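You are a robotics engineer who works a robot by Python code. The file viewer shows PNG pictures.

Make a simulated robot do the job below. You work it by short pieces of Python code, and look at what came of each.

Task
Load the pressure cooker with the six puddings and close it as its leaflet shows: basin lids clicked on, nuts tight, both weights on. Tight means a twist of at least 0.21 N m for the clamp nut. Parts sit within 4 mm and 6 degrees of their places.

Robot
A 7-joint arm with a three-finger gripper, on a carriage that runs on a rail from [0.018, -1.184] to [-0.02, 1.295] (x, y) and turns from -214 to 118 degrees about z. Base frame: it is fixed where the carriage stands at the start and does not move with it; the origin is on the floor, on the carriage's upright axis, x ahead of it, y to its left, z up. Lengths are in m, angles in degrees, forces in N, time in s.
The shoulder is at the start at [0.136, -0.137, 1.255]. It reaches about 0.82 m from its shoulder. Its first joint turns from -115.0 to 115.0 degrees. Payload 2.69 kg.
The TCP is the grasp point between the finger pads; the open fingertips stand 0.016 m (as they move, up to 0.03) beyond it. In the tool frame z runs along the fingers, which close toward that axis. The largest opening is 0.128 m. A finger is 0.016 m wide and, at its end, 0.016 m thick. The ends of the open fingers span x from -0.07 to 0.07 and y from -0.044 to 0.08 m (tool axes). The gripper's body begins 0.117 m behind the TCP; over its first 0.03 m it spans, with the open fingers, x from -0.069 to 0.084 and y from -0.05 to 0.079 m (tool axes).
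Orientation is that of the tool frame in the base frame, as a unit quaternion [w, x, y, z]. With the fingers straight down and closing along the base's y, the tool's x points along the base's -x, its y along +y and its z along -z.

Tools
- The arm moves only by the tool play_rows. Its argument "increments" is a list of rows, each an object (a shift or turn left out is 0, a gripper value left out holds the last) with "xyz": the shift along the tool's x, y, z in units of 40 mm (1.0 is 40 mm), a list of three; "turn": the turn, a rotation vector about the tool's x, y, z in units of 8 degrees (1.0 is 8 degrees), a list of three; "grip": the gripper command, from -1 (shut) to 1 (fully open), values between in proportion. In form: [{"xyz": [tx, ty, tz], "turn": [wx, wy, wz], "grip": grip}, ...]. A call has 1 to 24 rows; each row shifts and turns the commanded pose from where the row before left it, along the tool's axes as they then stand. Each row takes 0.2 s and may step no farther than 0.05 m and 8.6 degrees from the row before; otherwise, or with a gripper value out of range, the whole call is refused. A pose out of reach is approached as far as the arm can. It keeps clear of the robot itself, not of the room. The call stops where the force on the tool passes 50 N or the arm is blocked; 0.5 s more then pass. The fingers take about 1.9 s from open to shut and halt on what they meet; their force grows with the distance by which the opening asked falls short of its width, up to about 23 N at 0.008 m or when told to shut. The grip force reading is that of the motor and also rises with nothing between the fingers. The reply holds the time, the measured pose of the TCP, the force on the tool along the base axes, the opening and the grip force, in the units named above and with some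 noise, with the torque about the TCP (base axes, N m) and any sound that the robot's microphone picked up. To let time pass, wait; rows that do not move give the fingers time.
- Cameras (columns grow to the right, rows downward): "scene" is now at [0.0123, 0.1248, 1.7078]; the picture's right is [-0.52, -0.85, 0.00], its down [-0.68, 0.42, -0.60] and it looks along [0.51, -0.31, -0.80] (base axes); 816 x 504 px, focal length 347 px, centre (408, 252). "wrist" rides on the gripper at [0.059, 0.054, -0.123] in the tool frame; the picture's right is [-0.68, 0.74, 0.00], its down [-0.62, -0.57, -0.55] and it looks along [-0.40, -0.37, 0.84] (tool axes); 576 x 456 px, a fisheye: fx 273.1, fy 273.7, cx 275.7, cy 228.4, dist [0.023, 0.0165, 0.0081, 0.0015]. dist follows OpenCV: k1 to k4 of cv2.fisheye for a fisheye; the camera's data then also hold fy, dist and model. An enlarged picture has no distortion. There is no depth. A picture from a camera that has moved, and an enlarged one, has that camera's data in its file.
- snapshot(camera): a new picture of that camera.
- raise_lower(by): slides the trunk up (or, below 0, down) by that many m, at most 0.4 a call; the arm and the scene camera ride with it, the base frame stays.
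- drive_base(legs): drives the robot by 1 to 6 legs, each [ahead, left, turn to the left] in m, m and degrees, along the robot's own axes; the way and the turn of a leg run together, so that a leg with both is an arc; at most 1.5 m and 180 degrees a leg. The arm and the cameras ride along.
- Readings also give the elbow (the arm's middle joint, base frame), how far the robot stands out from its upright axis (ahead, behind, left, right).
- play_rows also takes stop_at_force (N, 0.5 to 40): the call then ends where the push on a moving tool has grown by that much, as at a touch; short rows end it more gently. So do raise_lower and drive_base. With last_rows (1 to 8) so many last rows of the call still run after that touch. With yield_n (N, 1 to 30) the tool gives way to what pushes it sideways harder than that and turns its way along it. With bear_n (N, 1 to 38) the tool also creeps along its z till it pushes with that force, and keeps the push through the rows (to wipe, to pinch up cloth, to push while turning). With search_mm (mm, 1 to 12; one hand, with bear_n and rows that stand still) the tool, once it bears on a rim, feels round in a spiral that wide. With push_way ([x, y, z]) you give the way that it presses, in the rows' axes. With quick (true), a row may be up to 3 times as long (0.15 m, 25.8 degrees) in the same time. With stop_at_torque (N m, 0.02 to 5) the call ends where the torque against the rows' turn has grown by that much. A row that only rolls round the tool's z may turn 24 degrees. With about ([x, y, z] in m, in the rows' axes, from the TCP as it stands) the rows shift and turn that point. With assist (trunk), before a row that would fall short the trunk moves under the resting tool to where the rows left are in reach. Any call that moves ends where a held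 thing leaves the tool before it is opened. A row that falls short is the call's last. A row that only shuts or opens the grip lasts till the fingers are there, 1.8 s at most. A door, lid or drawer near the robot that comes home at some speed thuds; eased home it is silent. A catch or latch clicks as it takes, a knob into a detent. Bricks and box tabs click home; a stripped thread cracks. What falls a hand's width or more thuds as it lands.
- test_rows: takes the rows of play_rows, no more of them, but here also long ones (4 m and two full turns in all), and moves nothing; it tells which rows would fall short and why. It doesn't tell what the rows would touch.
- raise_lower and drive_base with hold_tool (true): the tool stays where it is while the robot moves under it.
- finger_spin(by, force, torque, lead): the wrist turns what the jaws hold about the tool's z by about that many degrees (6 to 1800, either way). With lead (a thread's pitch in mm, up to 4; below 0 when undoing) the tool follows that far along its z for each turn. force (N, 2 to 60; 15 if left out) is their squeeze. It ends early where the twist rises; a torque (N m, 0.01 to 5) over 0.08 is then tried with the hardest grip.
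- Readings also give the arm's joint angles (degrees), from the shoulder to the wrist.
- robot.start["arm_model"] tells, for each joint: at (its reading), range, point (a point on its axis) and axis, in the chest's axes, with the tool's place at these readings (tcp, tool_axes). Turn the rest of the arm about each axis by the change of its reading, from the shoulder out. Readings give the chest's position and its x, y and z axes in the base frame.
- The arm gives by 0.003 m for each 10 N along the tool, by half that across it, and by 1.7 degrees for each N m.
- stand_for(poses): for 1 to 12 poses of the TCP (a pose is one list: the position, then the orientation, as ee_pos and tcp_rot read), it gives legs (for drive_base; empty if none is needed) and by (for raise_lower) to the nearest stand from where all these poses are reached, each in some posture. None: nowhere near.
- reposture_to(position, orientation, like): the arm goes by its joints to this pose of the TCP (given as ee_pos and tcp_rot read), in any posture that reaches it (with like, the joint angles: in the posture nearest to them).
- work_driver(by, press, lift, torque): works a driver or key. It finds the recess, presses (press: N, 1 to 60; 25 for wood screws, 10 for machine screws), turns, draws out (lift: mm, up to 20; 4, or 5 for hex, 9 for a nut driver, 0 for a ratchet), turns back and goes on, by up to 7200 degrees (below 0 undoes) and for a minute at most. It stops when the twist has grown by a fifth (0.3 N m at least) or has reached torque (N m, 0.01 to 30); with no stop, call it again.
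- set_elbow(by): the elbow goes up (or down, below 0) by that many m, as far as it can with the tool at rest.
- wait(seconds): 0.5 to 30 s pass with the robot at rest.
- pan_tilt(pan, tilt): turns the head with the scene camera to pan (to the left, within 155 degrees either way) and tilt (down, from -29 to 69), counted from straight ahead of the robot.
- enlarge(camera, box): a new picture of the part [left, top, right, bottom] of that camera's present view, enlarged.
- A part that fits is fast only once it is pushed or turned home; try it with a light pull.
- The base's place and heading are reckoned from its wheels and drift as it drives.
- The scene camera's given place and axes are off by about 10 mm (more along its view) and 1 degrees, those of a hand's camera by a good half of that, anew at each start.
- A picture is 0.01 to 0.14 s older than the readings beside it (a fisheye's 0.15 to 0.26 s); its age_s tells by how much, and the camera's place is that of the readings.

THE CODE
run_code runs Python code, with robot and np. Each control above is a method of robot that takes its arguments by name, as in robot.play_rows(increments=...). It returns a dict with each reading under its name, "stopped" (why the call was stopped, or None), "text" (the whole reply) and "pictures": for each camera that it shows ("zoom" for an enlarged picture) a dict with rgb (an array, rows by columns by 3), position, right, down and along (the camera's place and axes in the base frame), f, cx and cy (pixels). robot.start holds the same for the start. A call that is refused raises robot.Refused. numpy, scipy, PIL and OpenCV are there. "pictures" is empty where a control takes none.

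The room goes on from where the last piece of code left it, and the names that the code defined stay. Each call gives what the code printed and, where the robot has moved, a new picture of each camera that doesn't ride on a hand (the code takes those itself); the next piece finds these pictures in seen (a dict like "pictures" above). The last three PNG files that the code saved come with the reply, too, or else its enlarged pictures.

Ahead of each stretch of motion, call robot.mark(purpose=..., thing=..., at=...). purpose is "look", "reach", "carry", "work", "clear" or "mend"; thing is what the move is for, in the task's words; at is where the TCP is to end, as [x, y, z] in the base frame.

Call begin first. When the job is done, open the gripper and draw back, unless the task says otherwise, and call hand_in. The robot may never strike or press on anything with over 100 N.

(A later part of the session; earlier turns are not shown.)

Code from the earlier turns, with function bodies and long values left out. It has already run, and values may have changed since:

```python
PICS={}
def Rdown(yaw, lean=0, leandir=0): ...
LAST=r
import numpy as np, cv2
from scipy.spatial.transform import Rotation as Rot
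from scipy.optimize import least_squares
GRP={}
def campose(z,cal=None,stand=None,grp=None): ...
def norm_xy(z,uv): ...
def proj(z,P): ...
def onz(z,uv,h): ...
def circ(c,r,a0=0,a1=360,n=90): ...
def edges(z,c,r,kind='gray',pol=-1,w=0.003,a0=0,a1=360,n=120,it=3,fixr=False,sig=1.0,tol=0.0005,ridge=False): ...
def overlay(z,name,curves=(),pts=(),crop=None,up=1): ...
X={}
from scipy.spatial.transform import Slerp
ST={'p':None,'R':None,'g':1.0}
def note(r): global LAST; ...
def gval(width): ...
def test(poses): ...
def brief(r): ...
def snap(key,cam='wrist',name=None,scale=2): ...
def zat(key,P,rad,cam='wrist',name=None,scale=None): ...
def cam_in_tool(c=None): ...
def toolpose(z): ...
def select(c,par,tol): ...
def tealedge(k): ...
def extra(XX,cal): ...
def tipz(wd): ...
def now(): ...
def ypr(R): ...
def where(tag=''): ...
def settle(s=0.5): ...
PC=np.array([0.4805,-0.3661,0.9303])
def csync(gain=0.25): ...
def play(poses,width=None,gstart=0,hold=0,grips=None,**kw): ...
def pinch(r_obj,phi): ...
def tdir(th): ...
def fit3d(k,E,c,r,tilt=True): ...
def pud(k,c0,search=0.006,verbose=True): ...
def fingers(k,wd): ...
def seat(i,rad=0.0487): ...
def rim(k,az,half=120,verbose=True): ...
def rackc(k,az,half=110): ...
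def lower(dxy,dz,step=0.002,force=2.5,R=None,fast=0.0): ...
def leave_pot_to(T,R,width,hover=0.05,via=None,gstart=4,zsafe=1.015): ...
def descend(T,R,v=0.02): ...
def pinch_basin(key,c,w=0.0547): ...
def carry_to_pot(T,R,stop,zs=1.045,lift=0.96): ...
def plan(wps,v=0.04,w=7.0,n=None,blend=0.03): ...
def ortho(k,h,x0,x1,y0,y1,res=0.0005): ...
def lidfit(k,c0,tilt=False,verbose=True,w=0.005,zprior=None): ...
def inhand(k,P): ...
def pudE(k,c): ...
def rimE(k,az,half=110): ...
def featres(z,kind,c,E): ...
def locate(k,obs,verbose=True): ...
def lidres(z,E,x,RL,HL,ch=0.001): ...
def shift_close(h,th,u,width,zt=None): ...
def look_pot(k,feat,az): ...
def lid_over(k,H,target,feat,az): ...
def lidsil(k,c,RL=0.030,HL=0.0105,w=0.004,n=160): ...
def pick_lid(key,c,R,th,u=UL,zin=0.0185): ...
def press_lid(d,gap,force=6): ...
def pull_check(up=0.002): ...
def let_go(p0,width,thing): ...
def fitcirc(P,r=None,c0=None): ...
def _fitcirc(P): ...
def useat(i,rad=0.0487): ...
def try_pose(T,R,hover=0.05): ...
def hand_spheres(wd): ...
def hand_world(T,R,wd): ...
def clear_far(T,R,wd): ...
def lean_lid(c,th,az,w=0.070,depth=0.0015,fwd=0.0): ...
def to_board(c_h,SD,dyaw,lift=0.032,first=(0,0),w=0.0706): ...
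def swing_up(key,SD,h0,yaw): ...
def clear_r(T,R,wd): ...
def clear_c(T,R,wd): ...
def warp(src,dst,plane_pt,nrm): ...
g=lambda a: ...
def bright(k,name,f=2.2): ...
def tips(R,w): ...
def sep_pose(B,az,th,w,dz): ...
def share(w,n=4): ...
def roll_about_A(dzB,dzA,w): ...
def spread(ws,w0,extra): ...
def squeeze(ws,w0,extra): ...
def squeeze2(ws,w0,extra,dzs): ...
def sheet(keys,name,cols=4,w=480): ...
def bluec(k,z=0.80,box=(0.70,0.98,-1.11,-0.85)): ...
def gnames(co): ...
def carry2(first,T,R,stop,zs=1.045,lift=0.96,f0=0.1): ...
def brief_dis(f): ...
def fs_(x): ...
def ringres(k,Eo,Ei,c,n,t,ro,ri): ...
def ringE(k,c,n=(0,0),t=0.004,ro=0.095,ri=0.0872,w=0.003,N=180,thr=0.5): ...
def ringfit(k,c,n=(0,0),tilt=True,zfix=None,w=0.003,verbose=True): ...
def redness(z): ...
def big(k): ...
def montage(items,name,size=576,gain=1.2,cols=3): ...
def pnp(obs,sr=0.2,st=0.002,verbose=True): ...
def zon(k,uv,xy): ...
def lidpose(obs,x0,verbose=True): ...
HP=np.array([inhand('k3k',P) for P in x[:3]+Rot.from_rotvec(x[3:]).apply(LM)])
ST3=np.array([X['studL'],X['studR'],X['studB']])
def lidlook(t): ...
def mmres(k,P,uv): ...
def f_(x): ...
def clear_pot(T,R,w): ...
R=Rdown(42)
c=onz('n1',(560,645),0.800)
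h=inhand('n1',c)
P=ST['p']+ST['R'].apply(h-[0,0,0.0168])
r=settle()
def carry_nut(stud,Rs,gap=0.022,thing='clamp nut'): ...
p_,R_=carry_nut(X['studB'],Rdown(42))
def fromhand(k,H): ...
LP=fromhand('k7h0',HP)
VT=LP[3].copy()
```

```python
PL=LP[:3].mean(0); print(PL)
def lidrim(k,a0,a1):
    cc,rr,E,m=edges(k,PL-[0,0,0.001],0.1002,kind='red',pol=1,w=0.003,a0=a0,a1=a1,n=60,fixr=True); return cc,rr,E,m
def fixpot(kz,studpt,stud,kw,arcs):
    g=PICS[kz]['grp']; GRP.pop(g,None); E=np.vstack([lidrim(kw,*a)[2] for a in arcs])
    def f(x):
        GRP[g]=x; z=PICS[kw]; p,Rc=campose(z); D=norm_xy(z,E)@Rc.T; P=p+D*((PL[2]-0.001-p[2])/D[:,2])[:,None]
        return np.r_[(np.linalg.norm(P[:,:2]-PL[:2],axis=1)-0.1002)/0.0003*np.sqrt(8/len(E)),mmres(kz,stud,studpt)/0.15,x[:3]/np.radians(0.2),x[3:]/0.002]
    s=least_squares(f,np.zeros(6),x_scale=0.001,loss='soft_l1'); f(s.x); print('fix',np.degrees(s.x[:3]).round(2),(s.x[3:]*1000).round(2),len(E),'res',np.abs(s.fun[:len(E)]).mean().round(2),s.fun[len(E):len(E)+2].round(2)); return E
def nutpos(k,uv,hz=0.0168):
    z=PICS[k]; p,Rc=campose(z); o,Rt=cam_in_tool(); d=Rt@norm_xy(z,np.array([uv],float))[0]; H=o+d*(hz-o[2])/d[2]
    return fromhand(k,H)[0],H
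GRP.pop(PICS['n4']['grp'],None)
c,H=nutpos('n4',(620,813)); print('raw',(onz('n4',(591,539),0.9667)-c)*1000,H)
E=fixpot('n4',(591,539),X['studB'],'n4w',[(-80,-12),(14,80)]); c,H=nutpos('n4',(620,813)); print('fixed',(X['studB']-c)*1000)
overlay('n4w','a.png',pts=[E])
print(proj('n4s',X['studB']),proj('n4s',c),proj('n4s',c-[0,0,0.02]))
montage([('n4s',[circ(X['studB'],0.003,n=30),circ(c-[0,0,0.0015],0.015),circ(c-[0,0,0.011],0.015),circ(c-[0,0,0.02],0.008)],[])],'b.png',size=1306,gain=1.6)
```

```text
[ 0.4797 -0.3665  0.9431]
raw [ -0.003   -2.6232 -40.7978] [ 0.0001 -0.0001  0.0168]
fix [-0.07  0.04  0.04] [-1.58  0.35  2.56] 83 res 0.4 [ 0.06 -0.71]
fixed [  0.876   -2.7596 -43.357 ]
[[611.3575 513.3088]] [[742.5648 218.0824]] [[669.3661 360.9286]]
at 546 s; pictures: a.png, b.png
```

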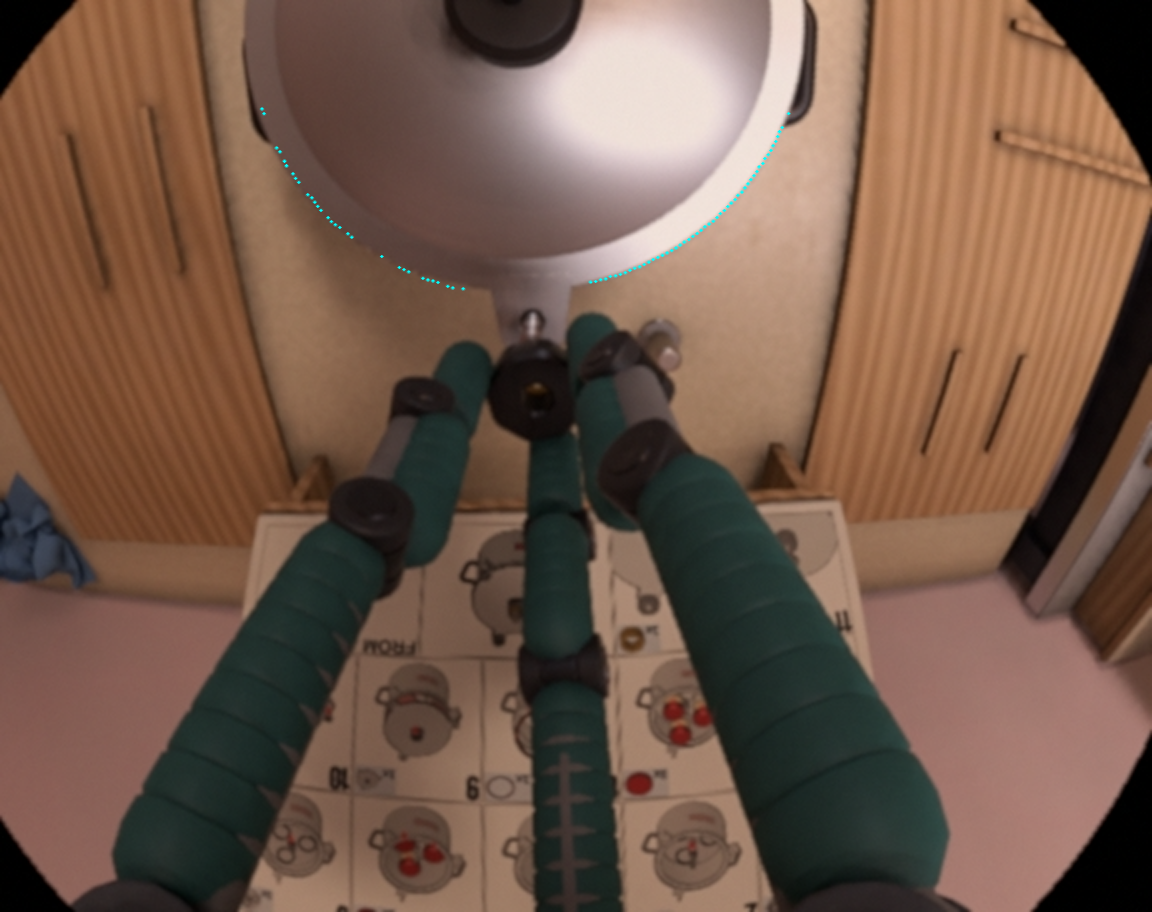

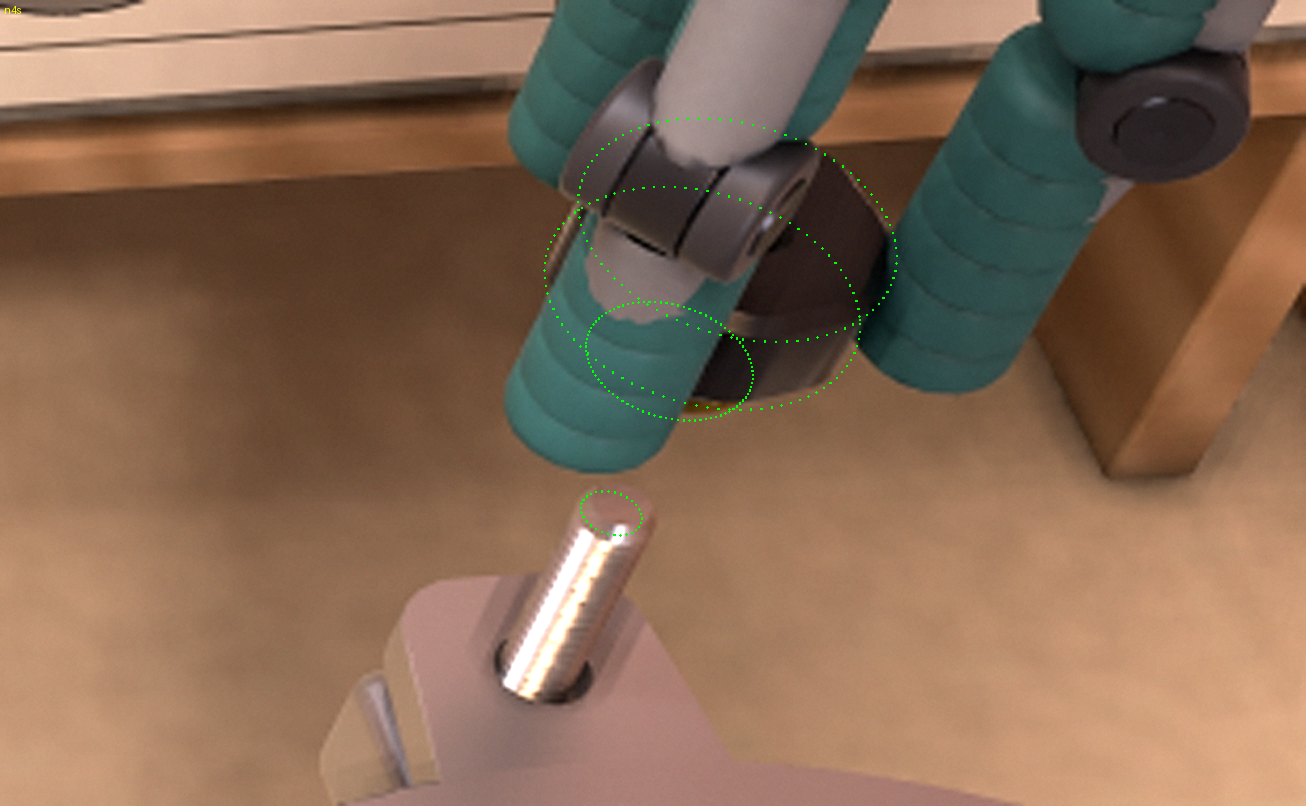

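```python
csync(); p0=ST['p'].copy(); R=ST['R']; d=np.array([0.0004,-0.0029,0])
zs=[0.005,0.01,0.015,0.019,0.021,0.023,0.025,0.027,0.029,0.032,0.035,0.038,0.041,0.044,0.046,0.048]
r=play([(p0+d*min((i+1)/2,1)-[0,0,z],R) for i,z in enumerate(zs)],stop_at_force=3); r=settle(); brief(r); p_,R_=where(); print('went down',p0[2]-p_[2])
zat('n5',X['studB']+[0,0,0.005],0.035); montage([('n5',[circ(X['studB'],0.003,n=30)],[])],'a.png',size=1152,gain=1.4)
zat('n5s',X['studB'],0.035,'scene','n5s.png')
```

```text
t 549.3 p [ 0.5954 -0.3651  0.9812] err [ 1.  -1.7  4.9] [0.08 0.04 0.06] F [0.2, 0.6, 0.5] T [0.02, 0.01, 0.0] w 0.0289 gf 22.9 q [47, -28, 48, 74, -18, 67, -80] chest z 1.1919 ["joints allow a turn about the tool's z of: [260.0, -90.0]", "stopped in row 16: the force on the tool changed by as much as was asked; the commanded pose now lies on the row's line, as far along as the tool got"]
STOPPED stopped in row 16: the force on the tool changed by as much as was asked; the commanded pose now lies on the row's line, as far along as the tool got
t 549.8 p [ 0.5954 -0.3651  0.9812] err [ 2.2 -1.1 -1.5] [0.05 0.12 0.01] F [-1.3, 1.8, -1.3] T [0.01, 0.01, 0.03] w 0.0289 gf 23.0 q [47, -28, 48, 74, -18, 68, -80] chest z 1.1919 ['mean force: [-0.32, 1.42, 0.09]']
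 cam pose [ 0.5932 -0.364   0.9827] yaw,lean x,y [42.13 -0.13  0.03] err mm [-0. -0.  0.] [0.02 0.1  0.04]
went down 0.041584832210738165
at 550 s; pictures: scene, a.png, n5s.png
```

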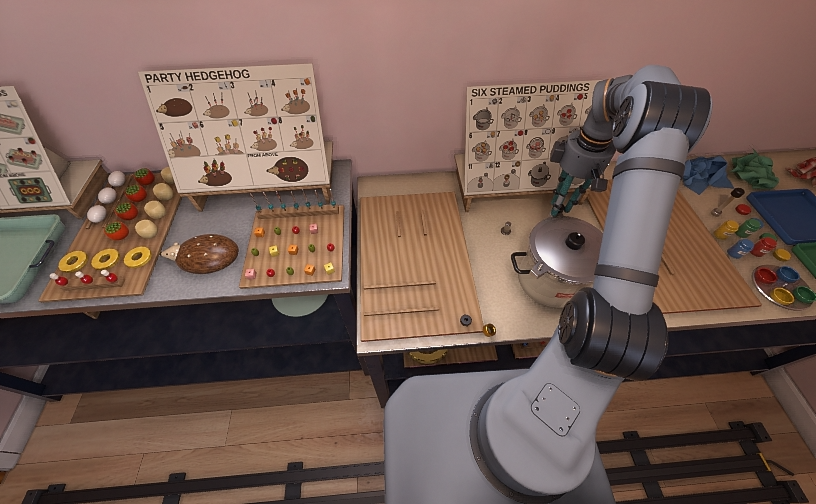

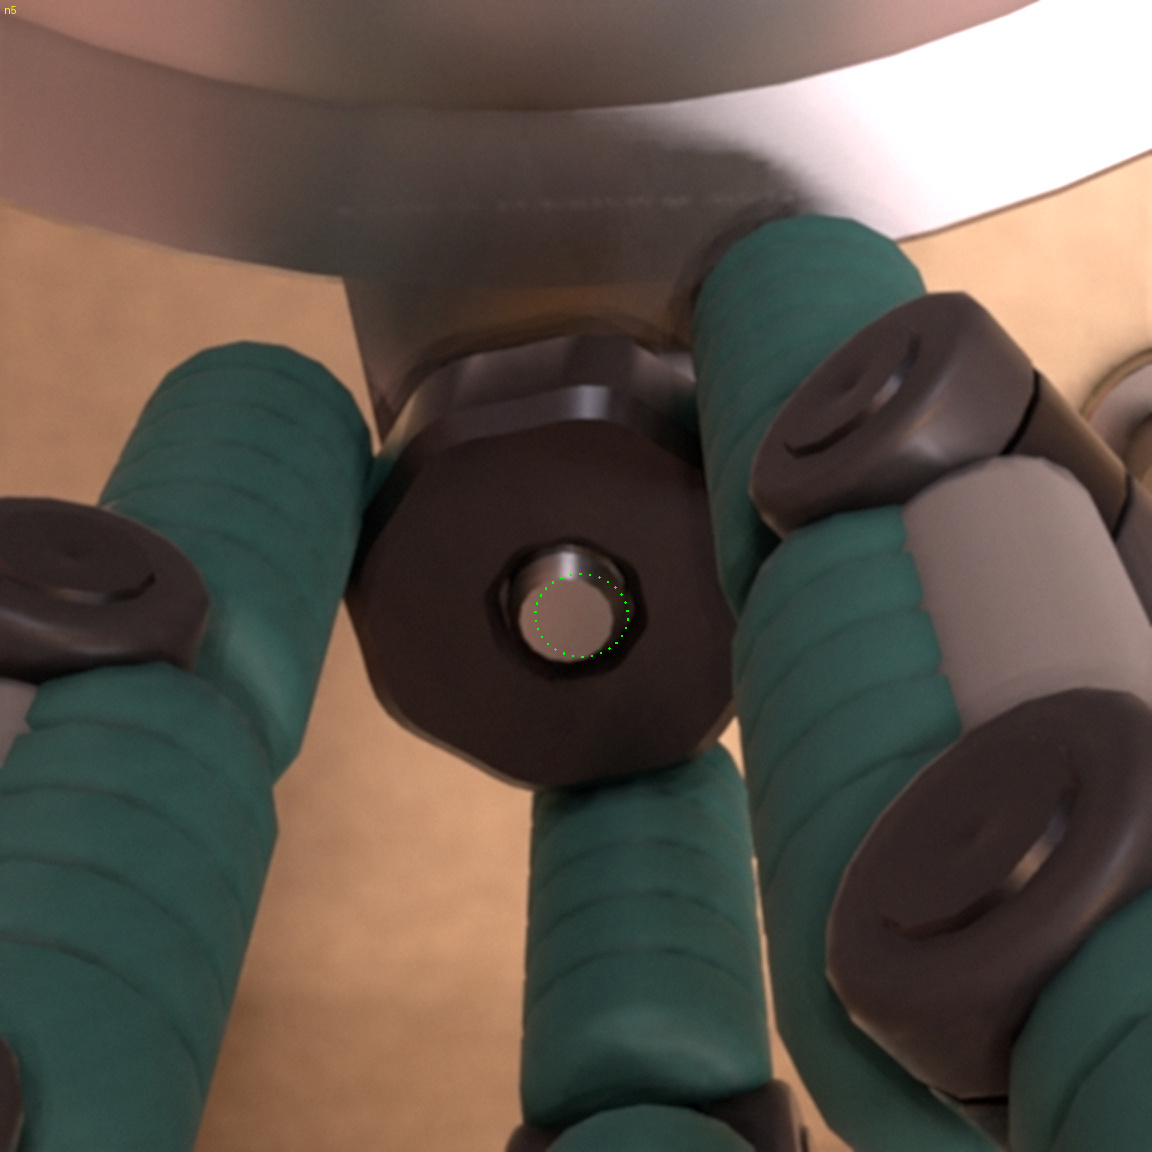

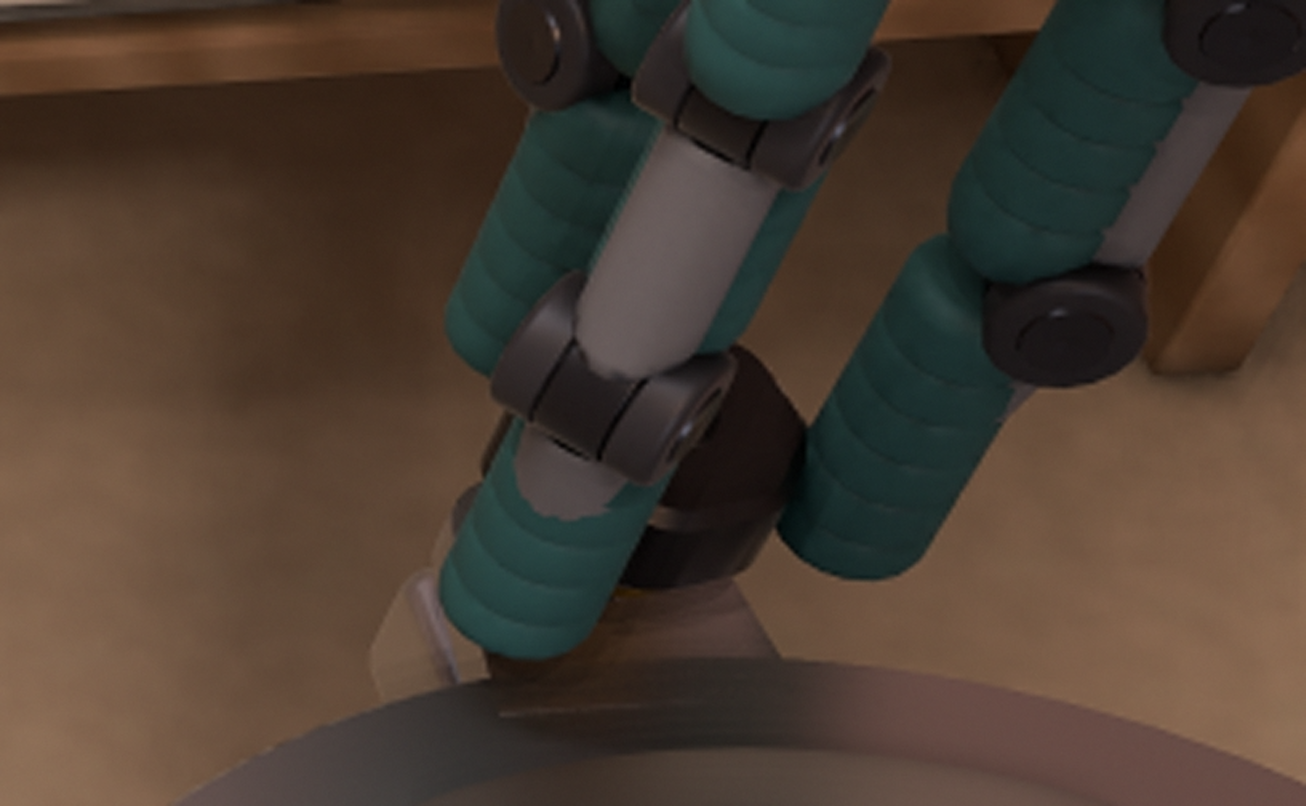

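```python
zat('n5L',X['studL']-[0,0,0.02],0.03,'scene')
robot.mark(purpose='work',thing='clamp nut',at=(ST['p']-[0,0,0.002]).tolist())
r=note(robot.finger_spin(by=1080,force=15,torque=0.28,lead=1.25)); print(r['text'])
r=settle(); p_,R_=now(); print(p_,ypr(R_))
zat('n6',X['studB']+[0,0,0.005],0.035); montage([('n6',[circ(X['studB'],0.003,n=30)],[])],'a.png',size=1152,gain=1.4)
zat('n6s',X['studB'],0.035,'scene'); zat('n6L',X['studL']-[0,0,0.02],0.03,'scene')
montage([('n5s',[],[]),('n6s',[],[]),('n5L',[],[]),('n6L',[],[])],'b.png',size=816,cols=2,gain=1.4)
```

```text
t: 606.5
ee_pos: [0.5959, -0.3653, 0.9792]
tcp_rot: [-0.007, 0.936, 0.352, -0.004]
ft_force: [0.7, -0.8, 0.4]
mean force: [-0.38, -0.15, 0.09]
ft_torque: [0.01, -0.01, 0.04]
grip_width: 0.0425
gripper_force: 0.0
joint angles: [11.3, 20.2, 47.9, 75.9, -18.1, 66.9, 88.7]
elbow: [0.4166, -0.2577, 1.3583]
trunk travel left (down, up): [-0.809, 0.181]
robot x, y, heading: [-0.0018, -0.1016, -0.2]
stands out: [0.701, 0.219, 1.609, 1.295]
chest position: [0.0015, -0.1022, 1.1919]
chest axes: [[1.0, -0.0031, 0.0], [0.0031, 1.0, 0.0], [0.0, 0.0, 1.0]]
head pan, tilt: [-3.0, 55.9]
fingers rolled: 1080.0
strokes: 7
[ 0.5941 -0.3654  0.9778] [-138.76   -0.67    0.54]
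at 607 s; pictures: scene, a.png, b.png
```

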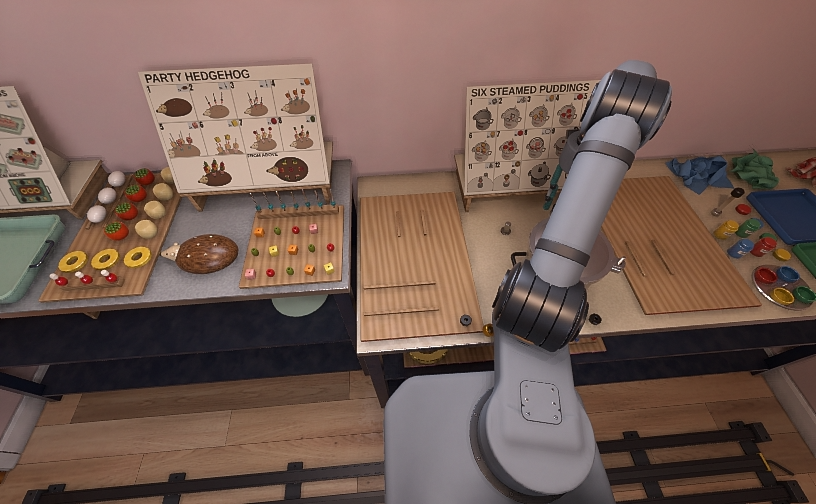

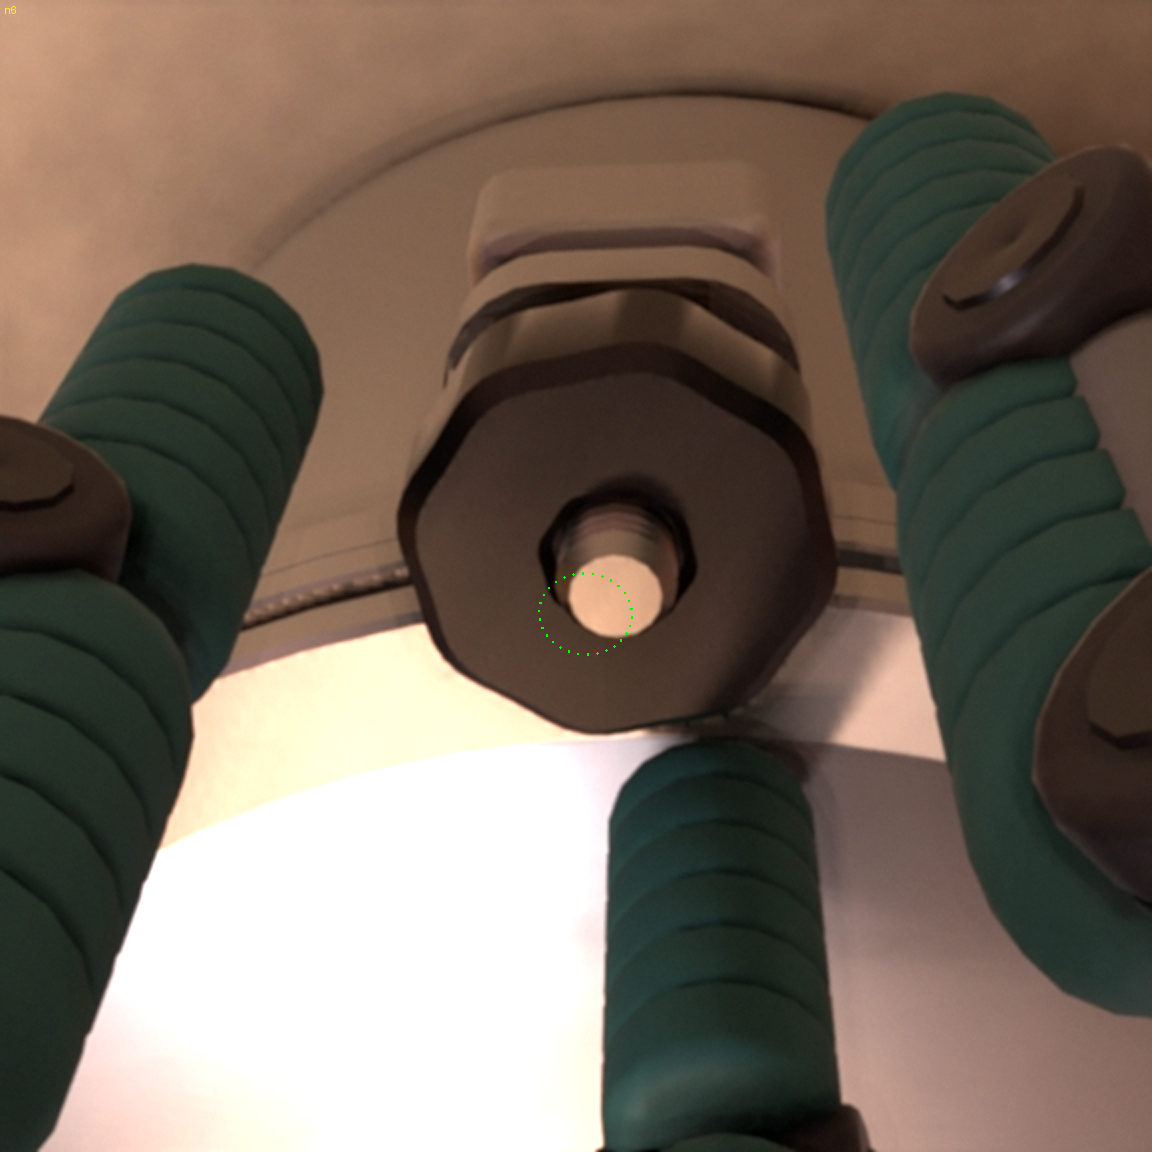

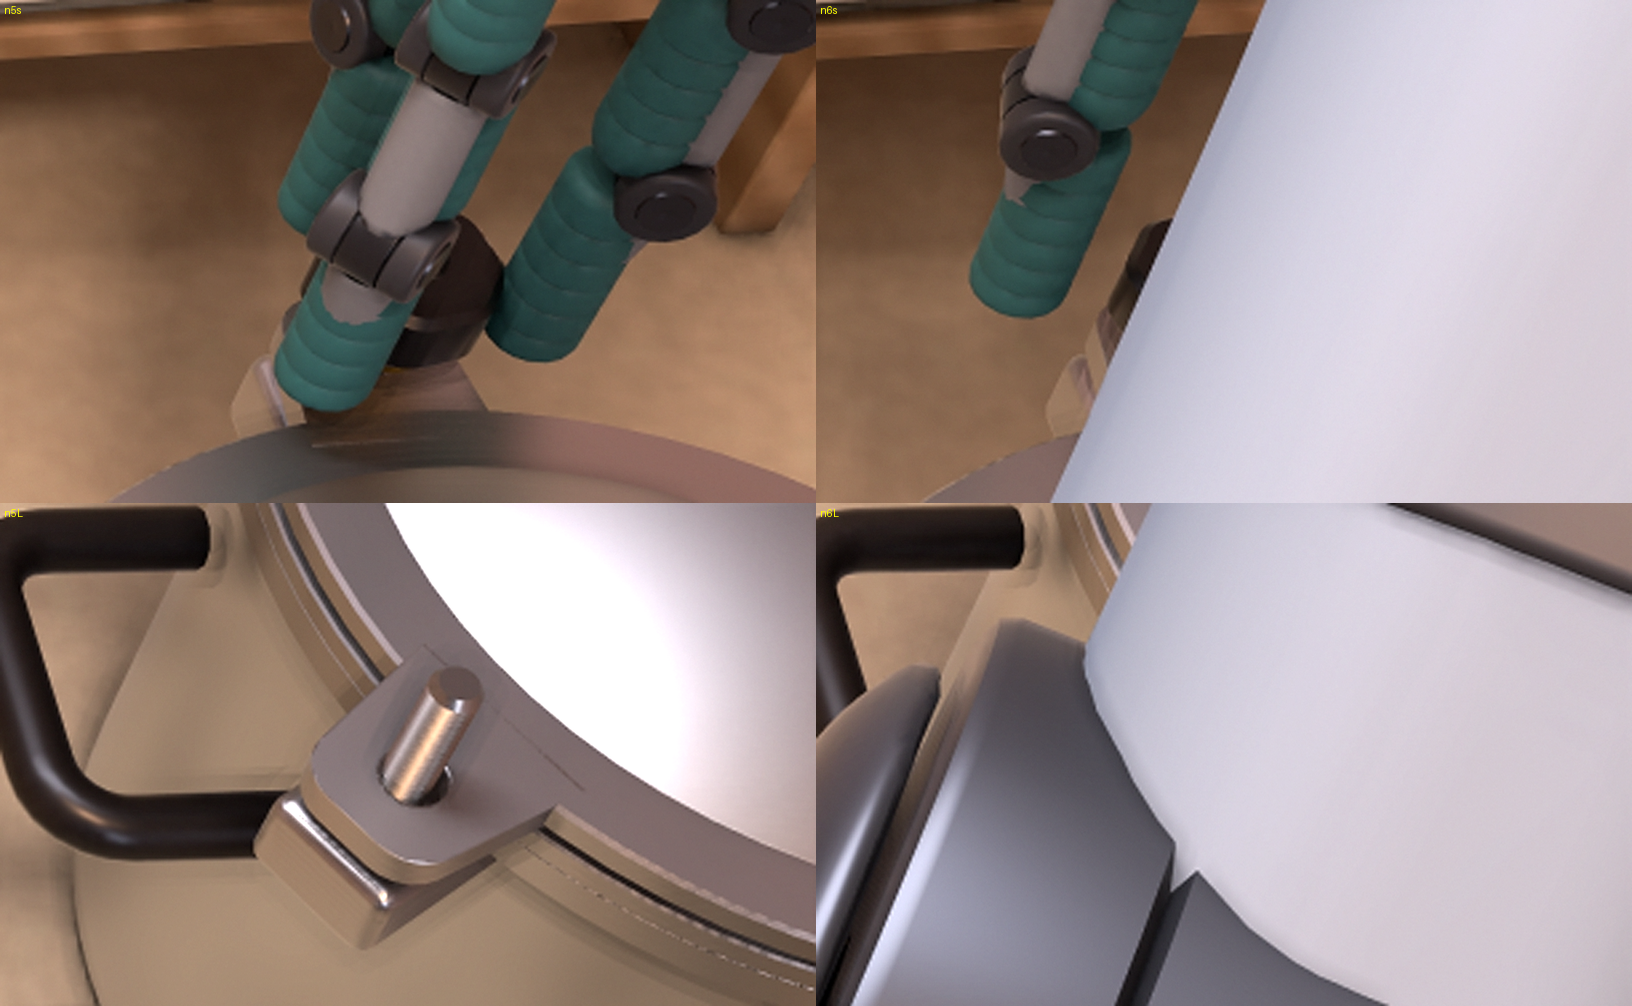

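```python
print(nutpos('n6',(617,560))[1])
r=note(robot.finger_spin(by=900,force=15,torque=0.28,lead=1.25)); print(r['text'])
r=settle(); p_,R_=now(); print(p_,ypr(R_))
zat('n7',X['studB']+[0,0,0.005],0.035); montage([('n7',[circ(X['studB'],0.003,n=30)],[])],'a.png',size=1152,gain=1.4)
zat('n7s',np.r_[PC[:2],0.95],0.14,'scene','n7s.png')
```

```text
[ 0.0002 -0.0001  0.0168]
t: 632.8
ee_pos: [0.5959, -0.3654, 0.9787]
tcp_rot: [-0.007, 0.775, 0.631, -0.001]
ft_force: [0.3, -1.1, 0.7]
mean force: [0.14, -0.03, -0.19]
ft_torque: [-0.05, 0.01, -0.03]
grip_width: 0.0425
gripper_force: 0.2
joint angles: [14.2, 16.3, 47.4, 77.2, -17.8, 65.9, 53.0]
elbow: [0.4122, -0.261, 1.3616]
trunk travel left (down, up): [-0.809, 0.181]
robot x, y, heading: [-0.0018, -0.1016, -0.2]
stands out: [0.686, 0.219, 1.609, 1.295]
chest position: [0.0015, -0.1022, 1.1919]
chest axes: [[1.0, -0.0031, 0.0], [0.0031, 1.0, 0.0], [0.0, 0.0, 1.0]]
head pan, tilt: [-3.0, 55.9]
fingers rolled: 199.0
strokes: 3
stopped: the twist at the wrist rose to the torque asked for
[ 0.5938 -0.3651  0.9779] [-101.81   -0.66    0.51]
at 633 s; pictures: scene, a.png, n7s.png
```

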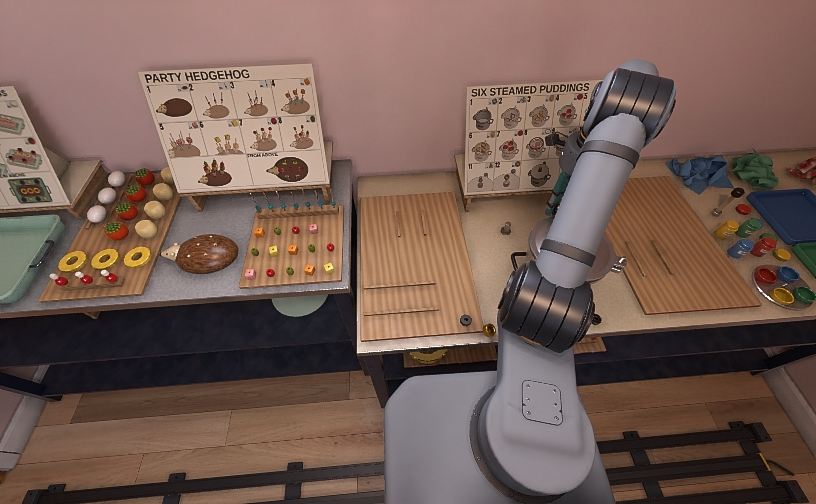

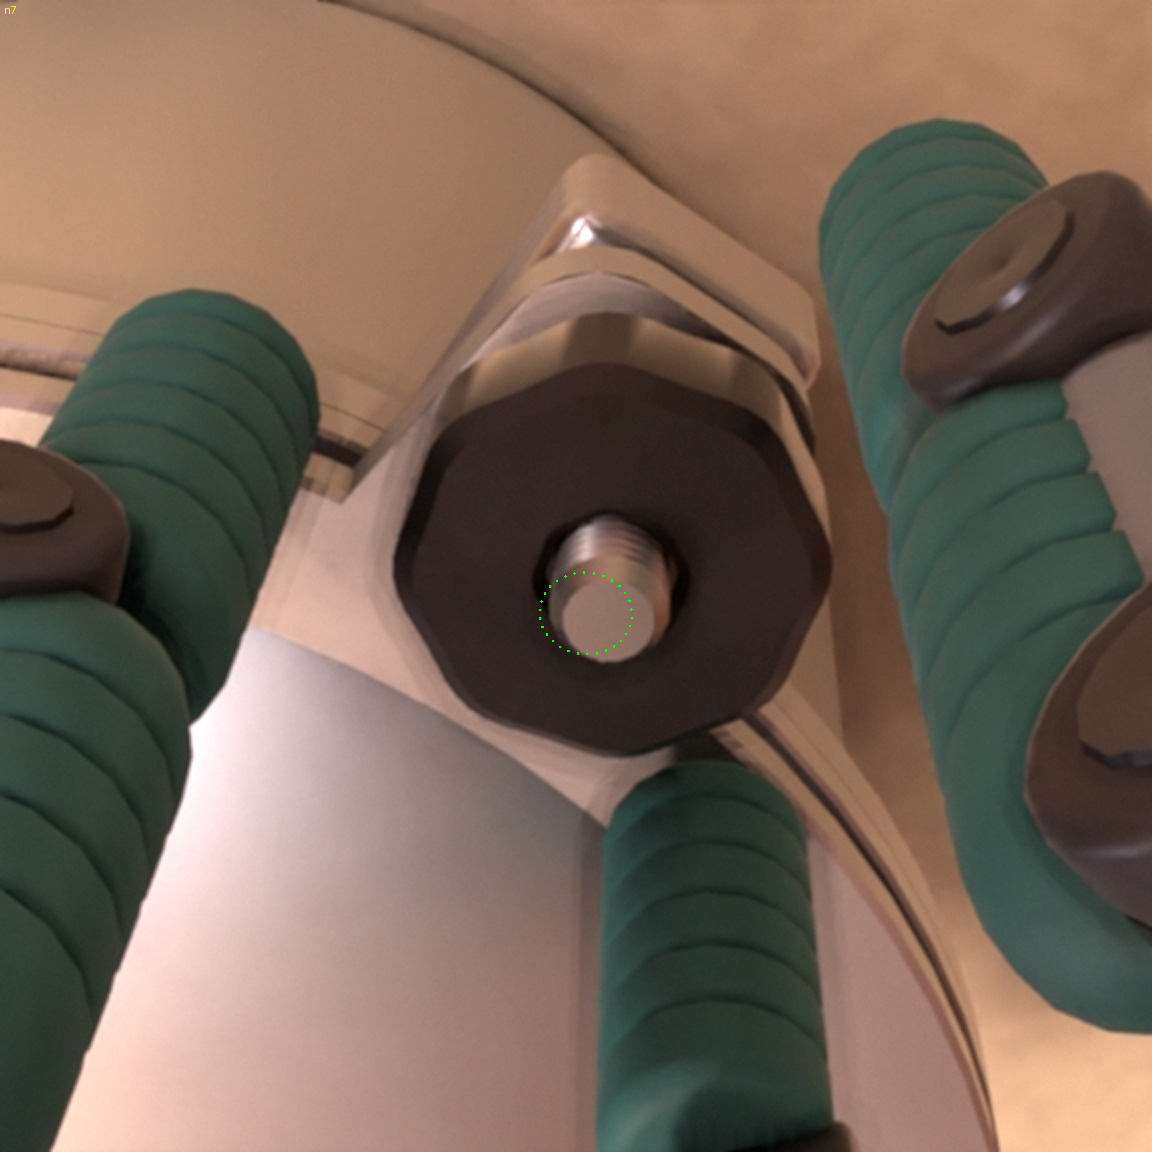

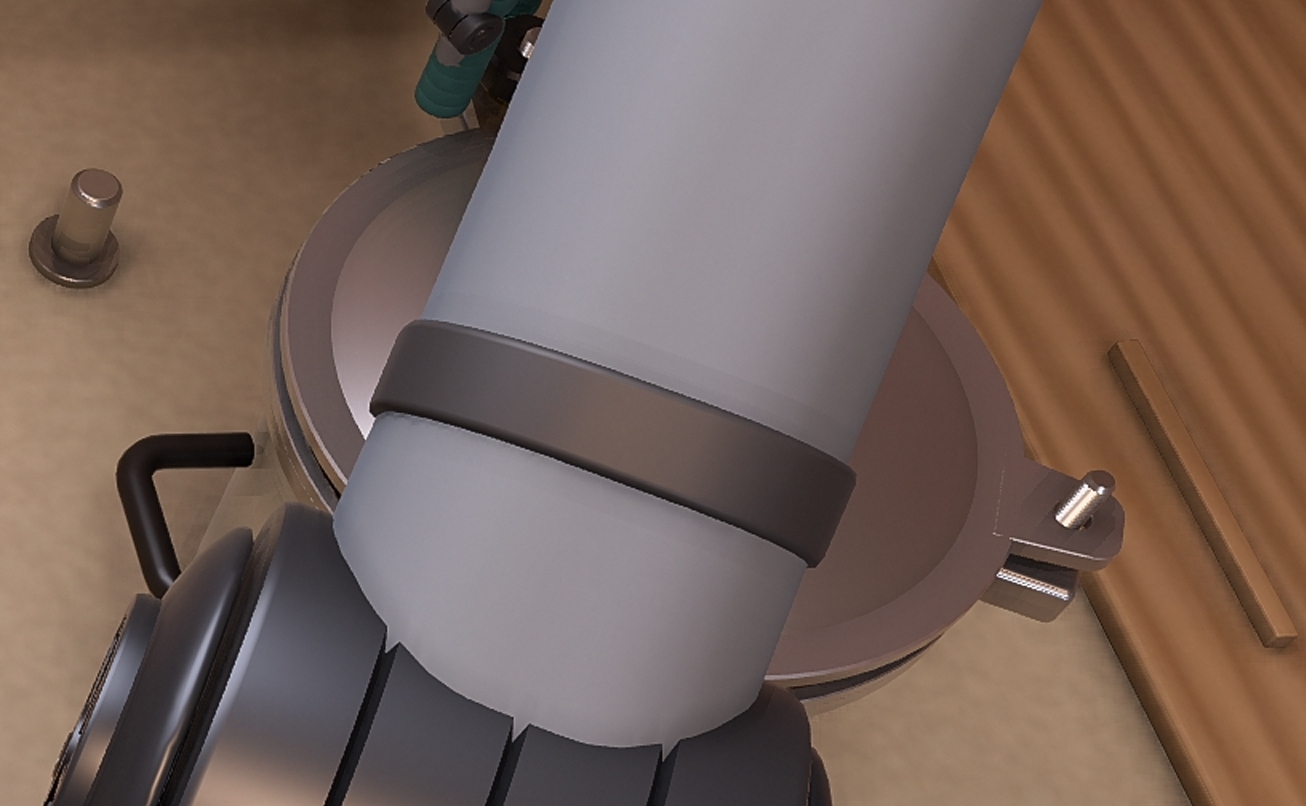

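```python
zat('n7R',X['studR']-[0,0,0.02],0.03,'scene'); 
it=[('n7R',[circ(LP[1],0.005,n=30),circ(LP[1]+[0,0,0.005],0.005,n=30),circ(X['studR'],0.003,n=20)],[])]
montage(it,'a.png',size=1306,gain=1.4)
snap('n7w','wrist','n7w.png')
it=[]
for i,n_ in enumerate(('studL','studR')):
    try:
        zat('n7h%d'%i,X[n_]-[0,0,0.018],0.028); it.append(('n7h%d'%i,[circ(X[n_],0.003,n=24),circ(LP[i],0.005,n=40)],[]))
    except Exception as e: print(e)
if it: montage(it,'b.png',size=800,cols=2,gain=1.0)
```

```text
at 633 s; pictures: a.png, n7w.png, b.png
```

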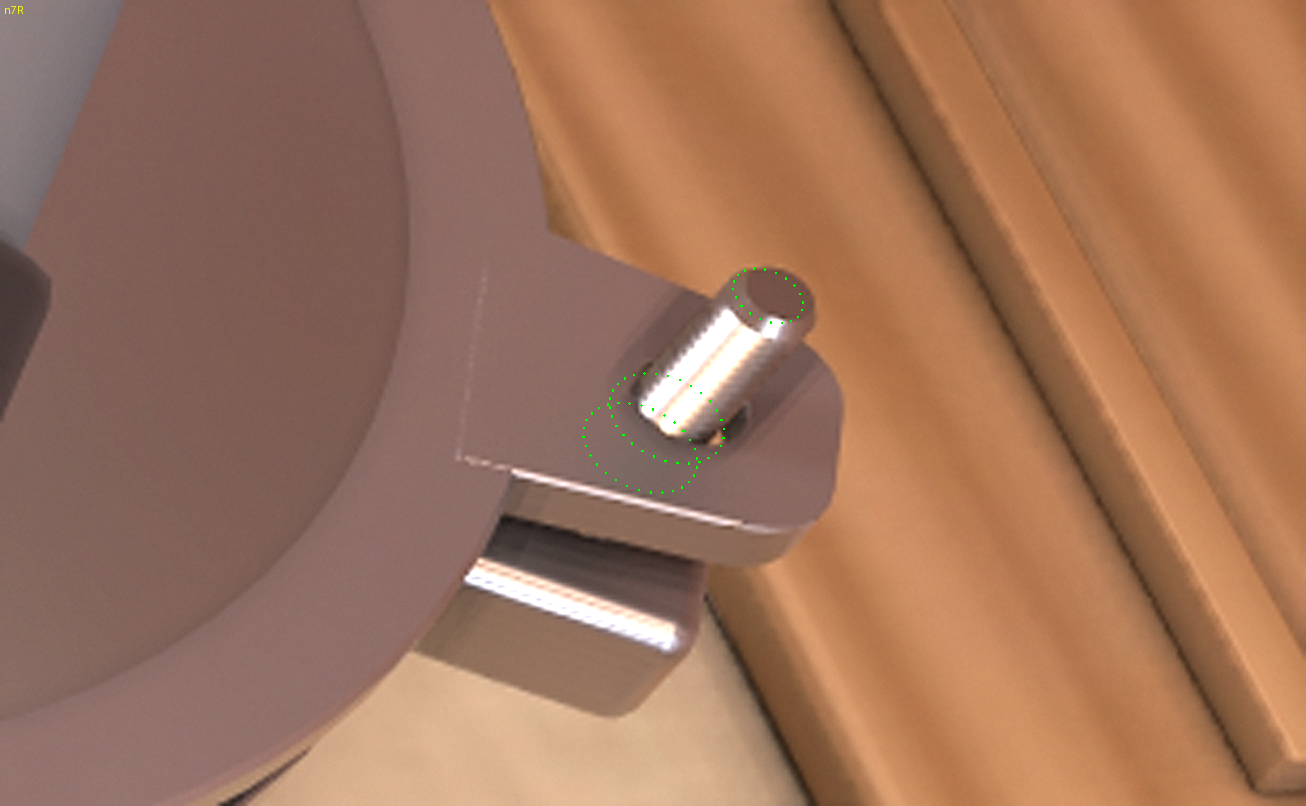

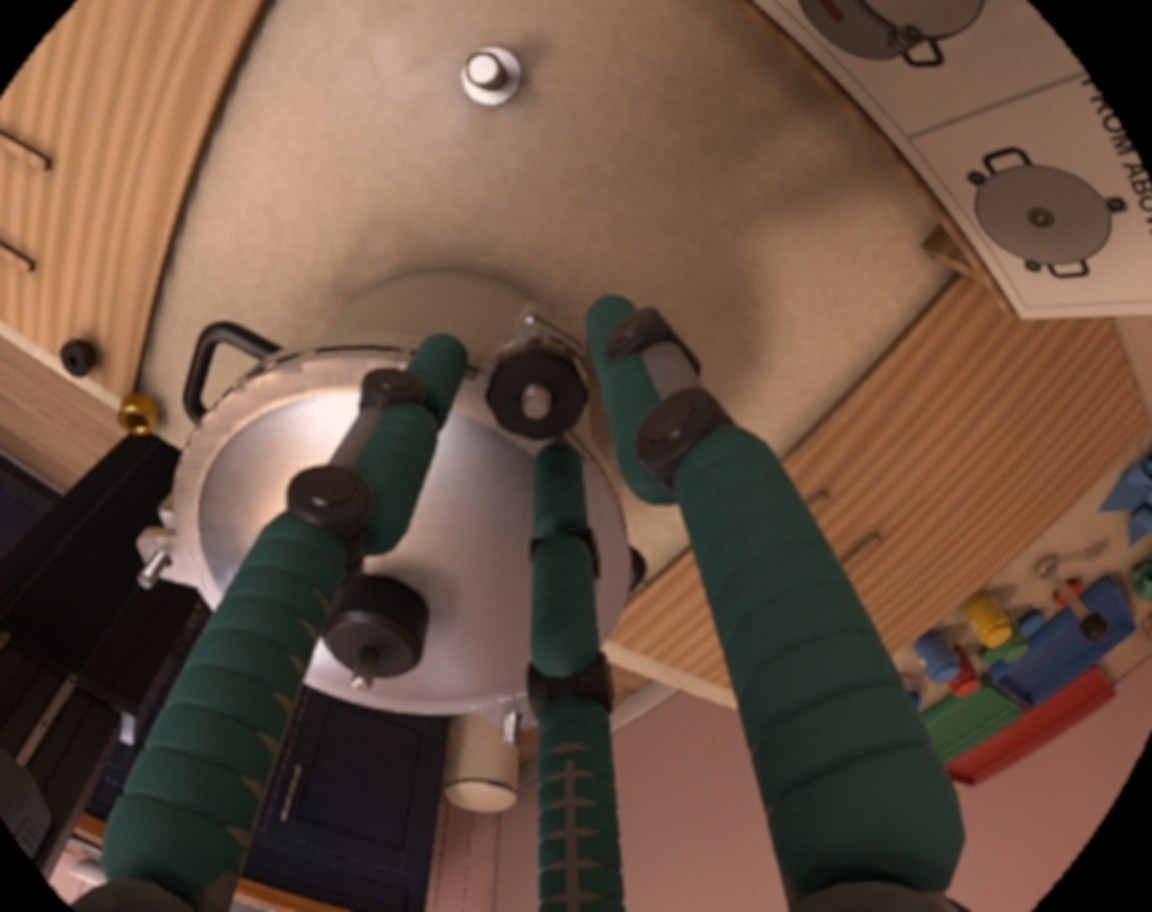

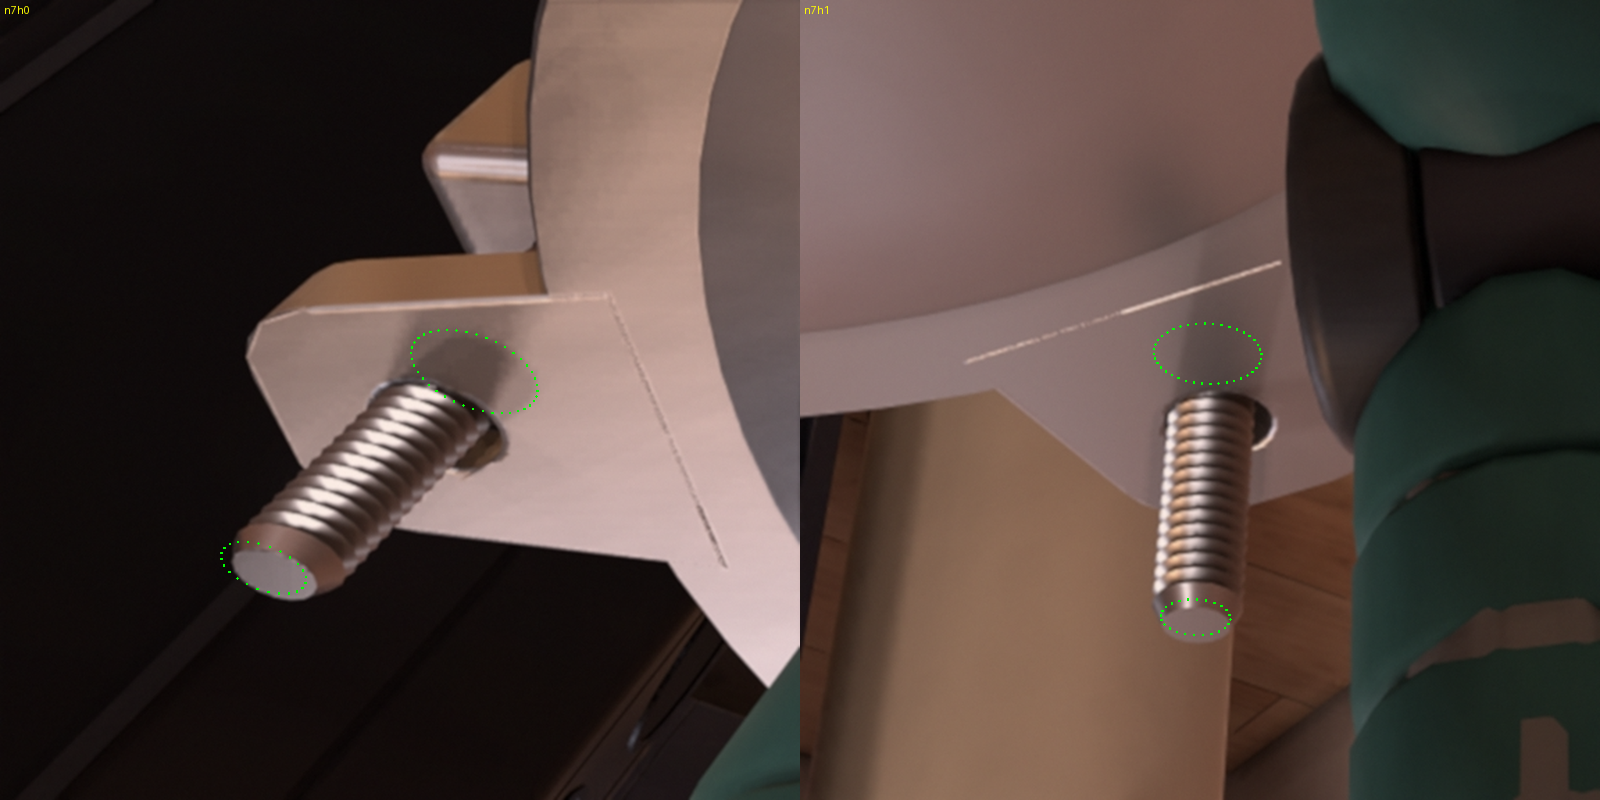

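```python
robot.mark(purpose='mend',thing='clamp nut',at=[0.5935,-0.364,0.979])
print(LAST['joint angles'], gval(0.0425), gval(0.022))
n=9; a=-190/n
rows=[{'grip':-1}]+[{'turn':[0,0,a/8],'xyz':[0,0,a/360*1.25/40]} for i in range(n)]
r=note(robot.play_rows(increments=rows)); print(r['text']); ST['g']=-1
r=settle(); p_,R_=now(); print(p_,ypr(R_),r['ft_torque'],r['mean force'])
zat('n8R',X['studR']-[0,0,0.02],0.03,'scene'); zat('n8L',X['studL']-[0,0,0.02],0.03,'scene')
montage([('n8R',[circ(LP[1],0.005,n=30),circ(X['studR'],0.003,n=20)],[]),('n8L',[circ(LP[0],0.005,n=30),circ(X['studL'],0.003,n=20)],[])],'a.png',size=816,cols=2,gain=1.4)
zat('n8',X['studB']+[0,0,0.005],0.035); montage([('n8',[circ(X['studB'],0.003,n=30)],[])],'b.png',size=1152,gain=1.4)
```

```text
[14.2, 16.3, 47.4, 77.2, -17.8, 65.9, 53.0] -0.3359375 -0.65625
t: 636.2
ee_pos: [0.5944, -0.3649, 0.9784]
tcp_rot: [-0.001, -0.697, 0.717, 0.005]
ft_force: [-0.3, 0.1, 0.3]
ft_torque: [-0.24, -0.02, -0.02]
grip_width: 0.0286
gripper_force: 23.0
joint angles: [36.0, -13.2, 46.8, 78.2, -17.6, 65.1, -129.1]
elbow: [0.3995, -0.2843, 1.3622]
joints allow a turn about the tool's z of: [320.0, -40.0]
trunk travel left (down, up): [-0.809, 0.181]
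robot x, y, heading: [-0.0018, -0.1016, -0.2]
stands out: [0.656, 0.219, 1.609, 1.295]
chest position: [0.0016, -0.102, 1.1919]
chest axes: [[1.0, -0.0031, -0.0001], [0.0031, 1.0, -0.0002], [0.0001, 0.0002, 1.0]]
head pan, tilt: [-3.0, 55.9]
[ 0.5951 -0.3654  0.9777] [88.29 -0.49  0.32] [-0.23, 0.02, 0.02] [-0.23, 0.38, -0.44]
at 637 s; pictures: scene, a.png, b.png
```

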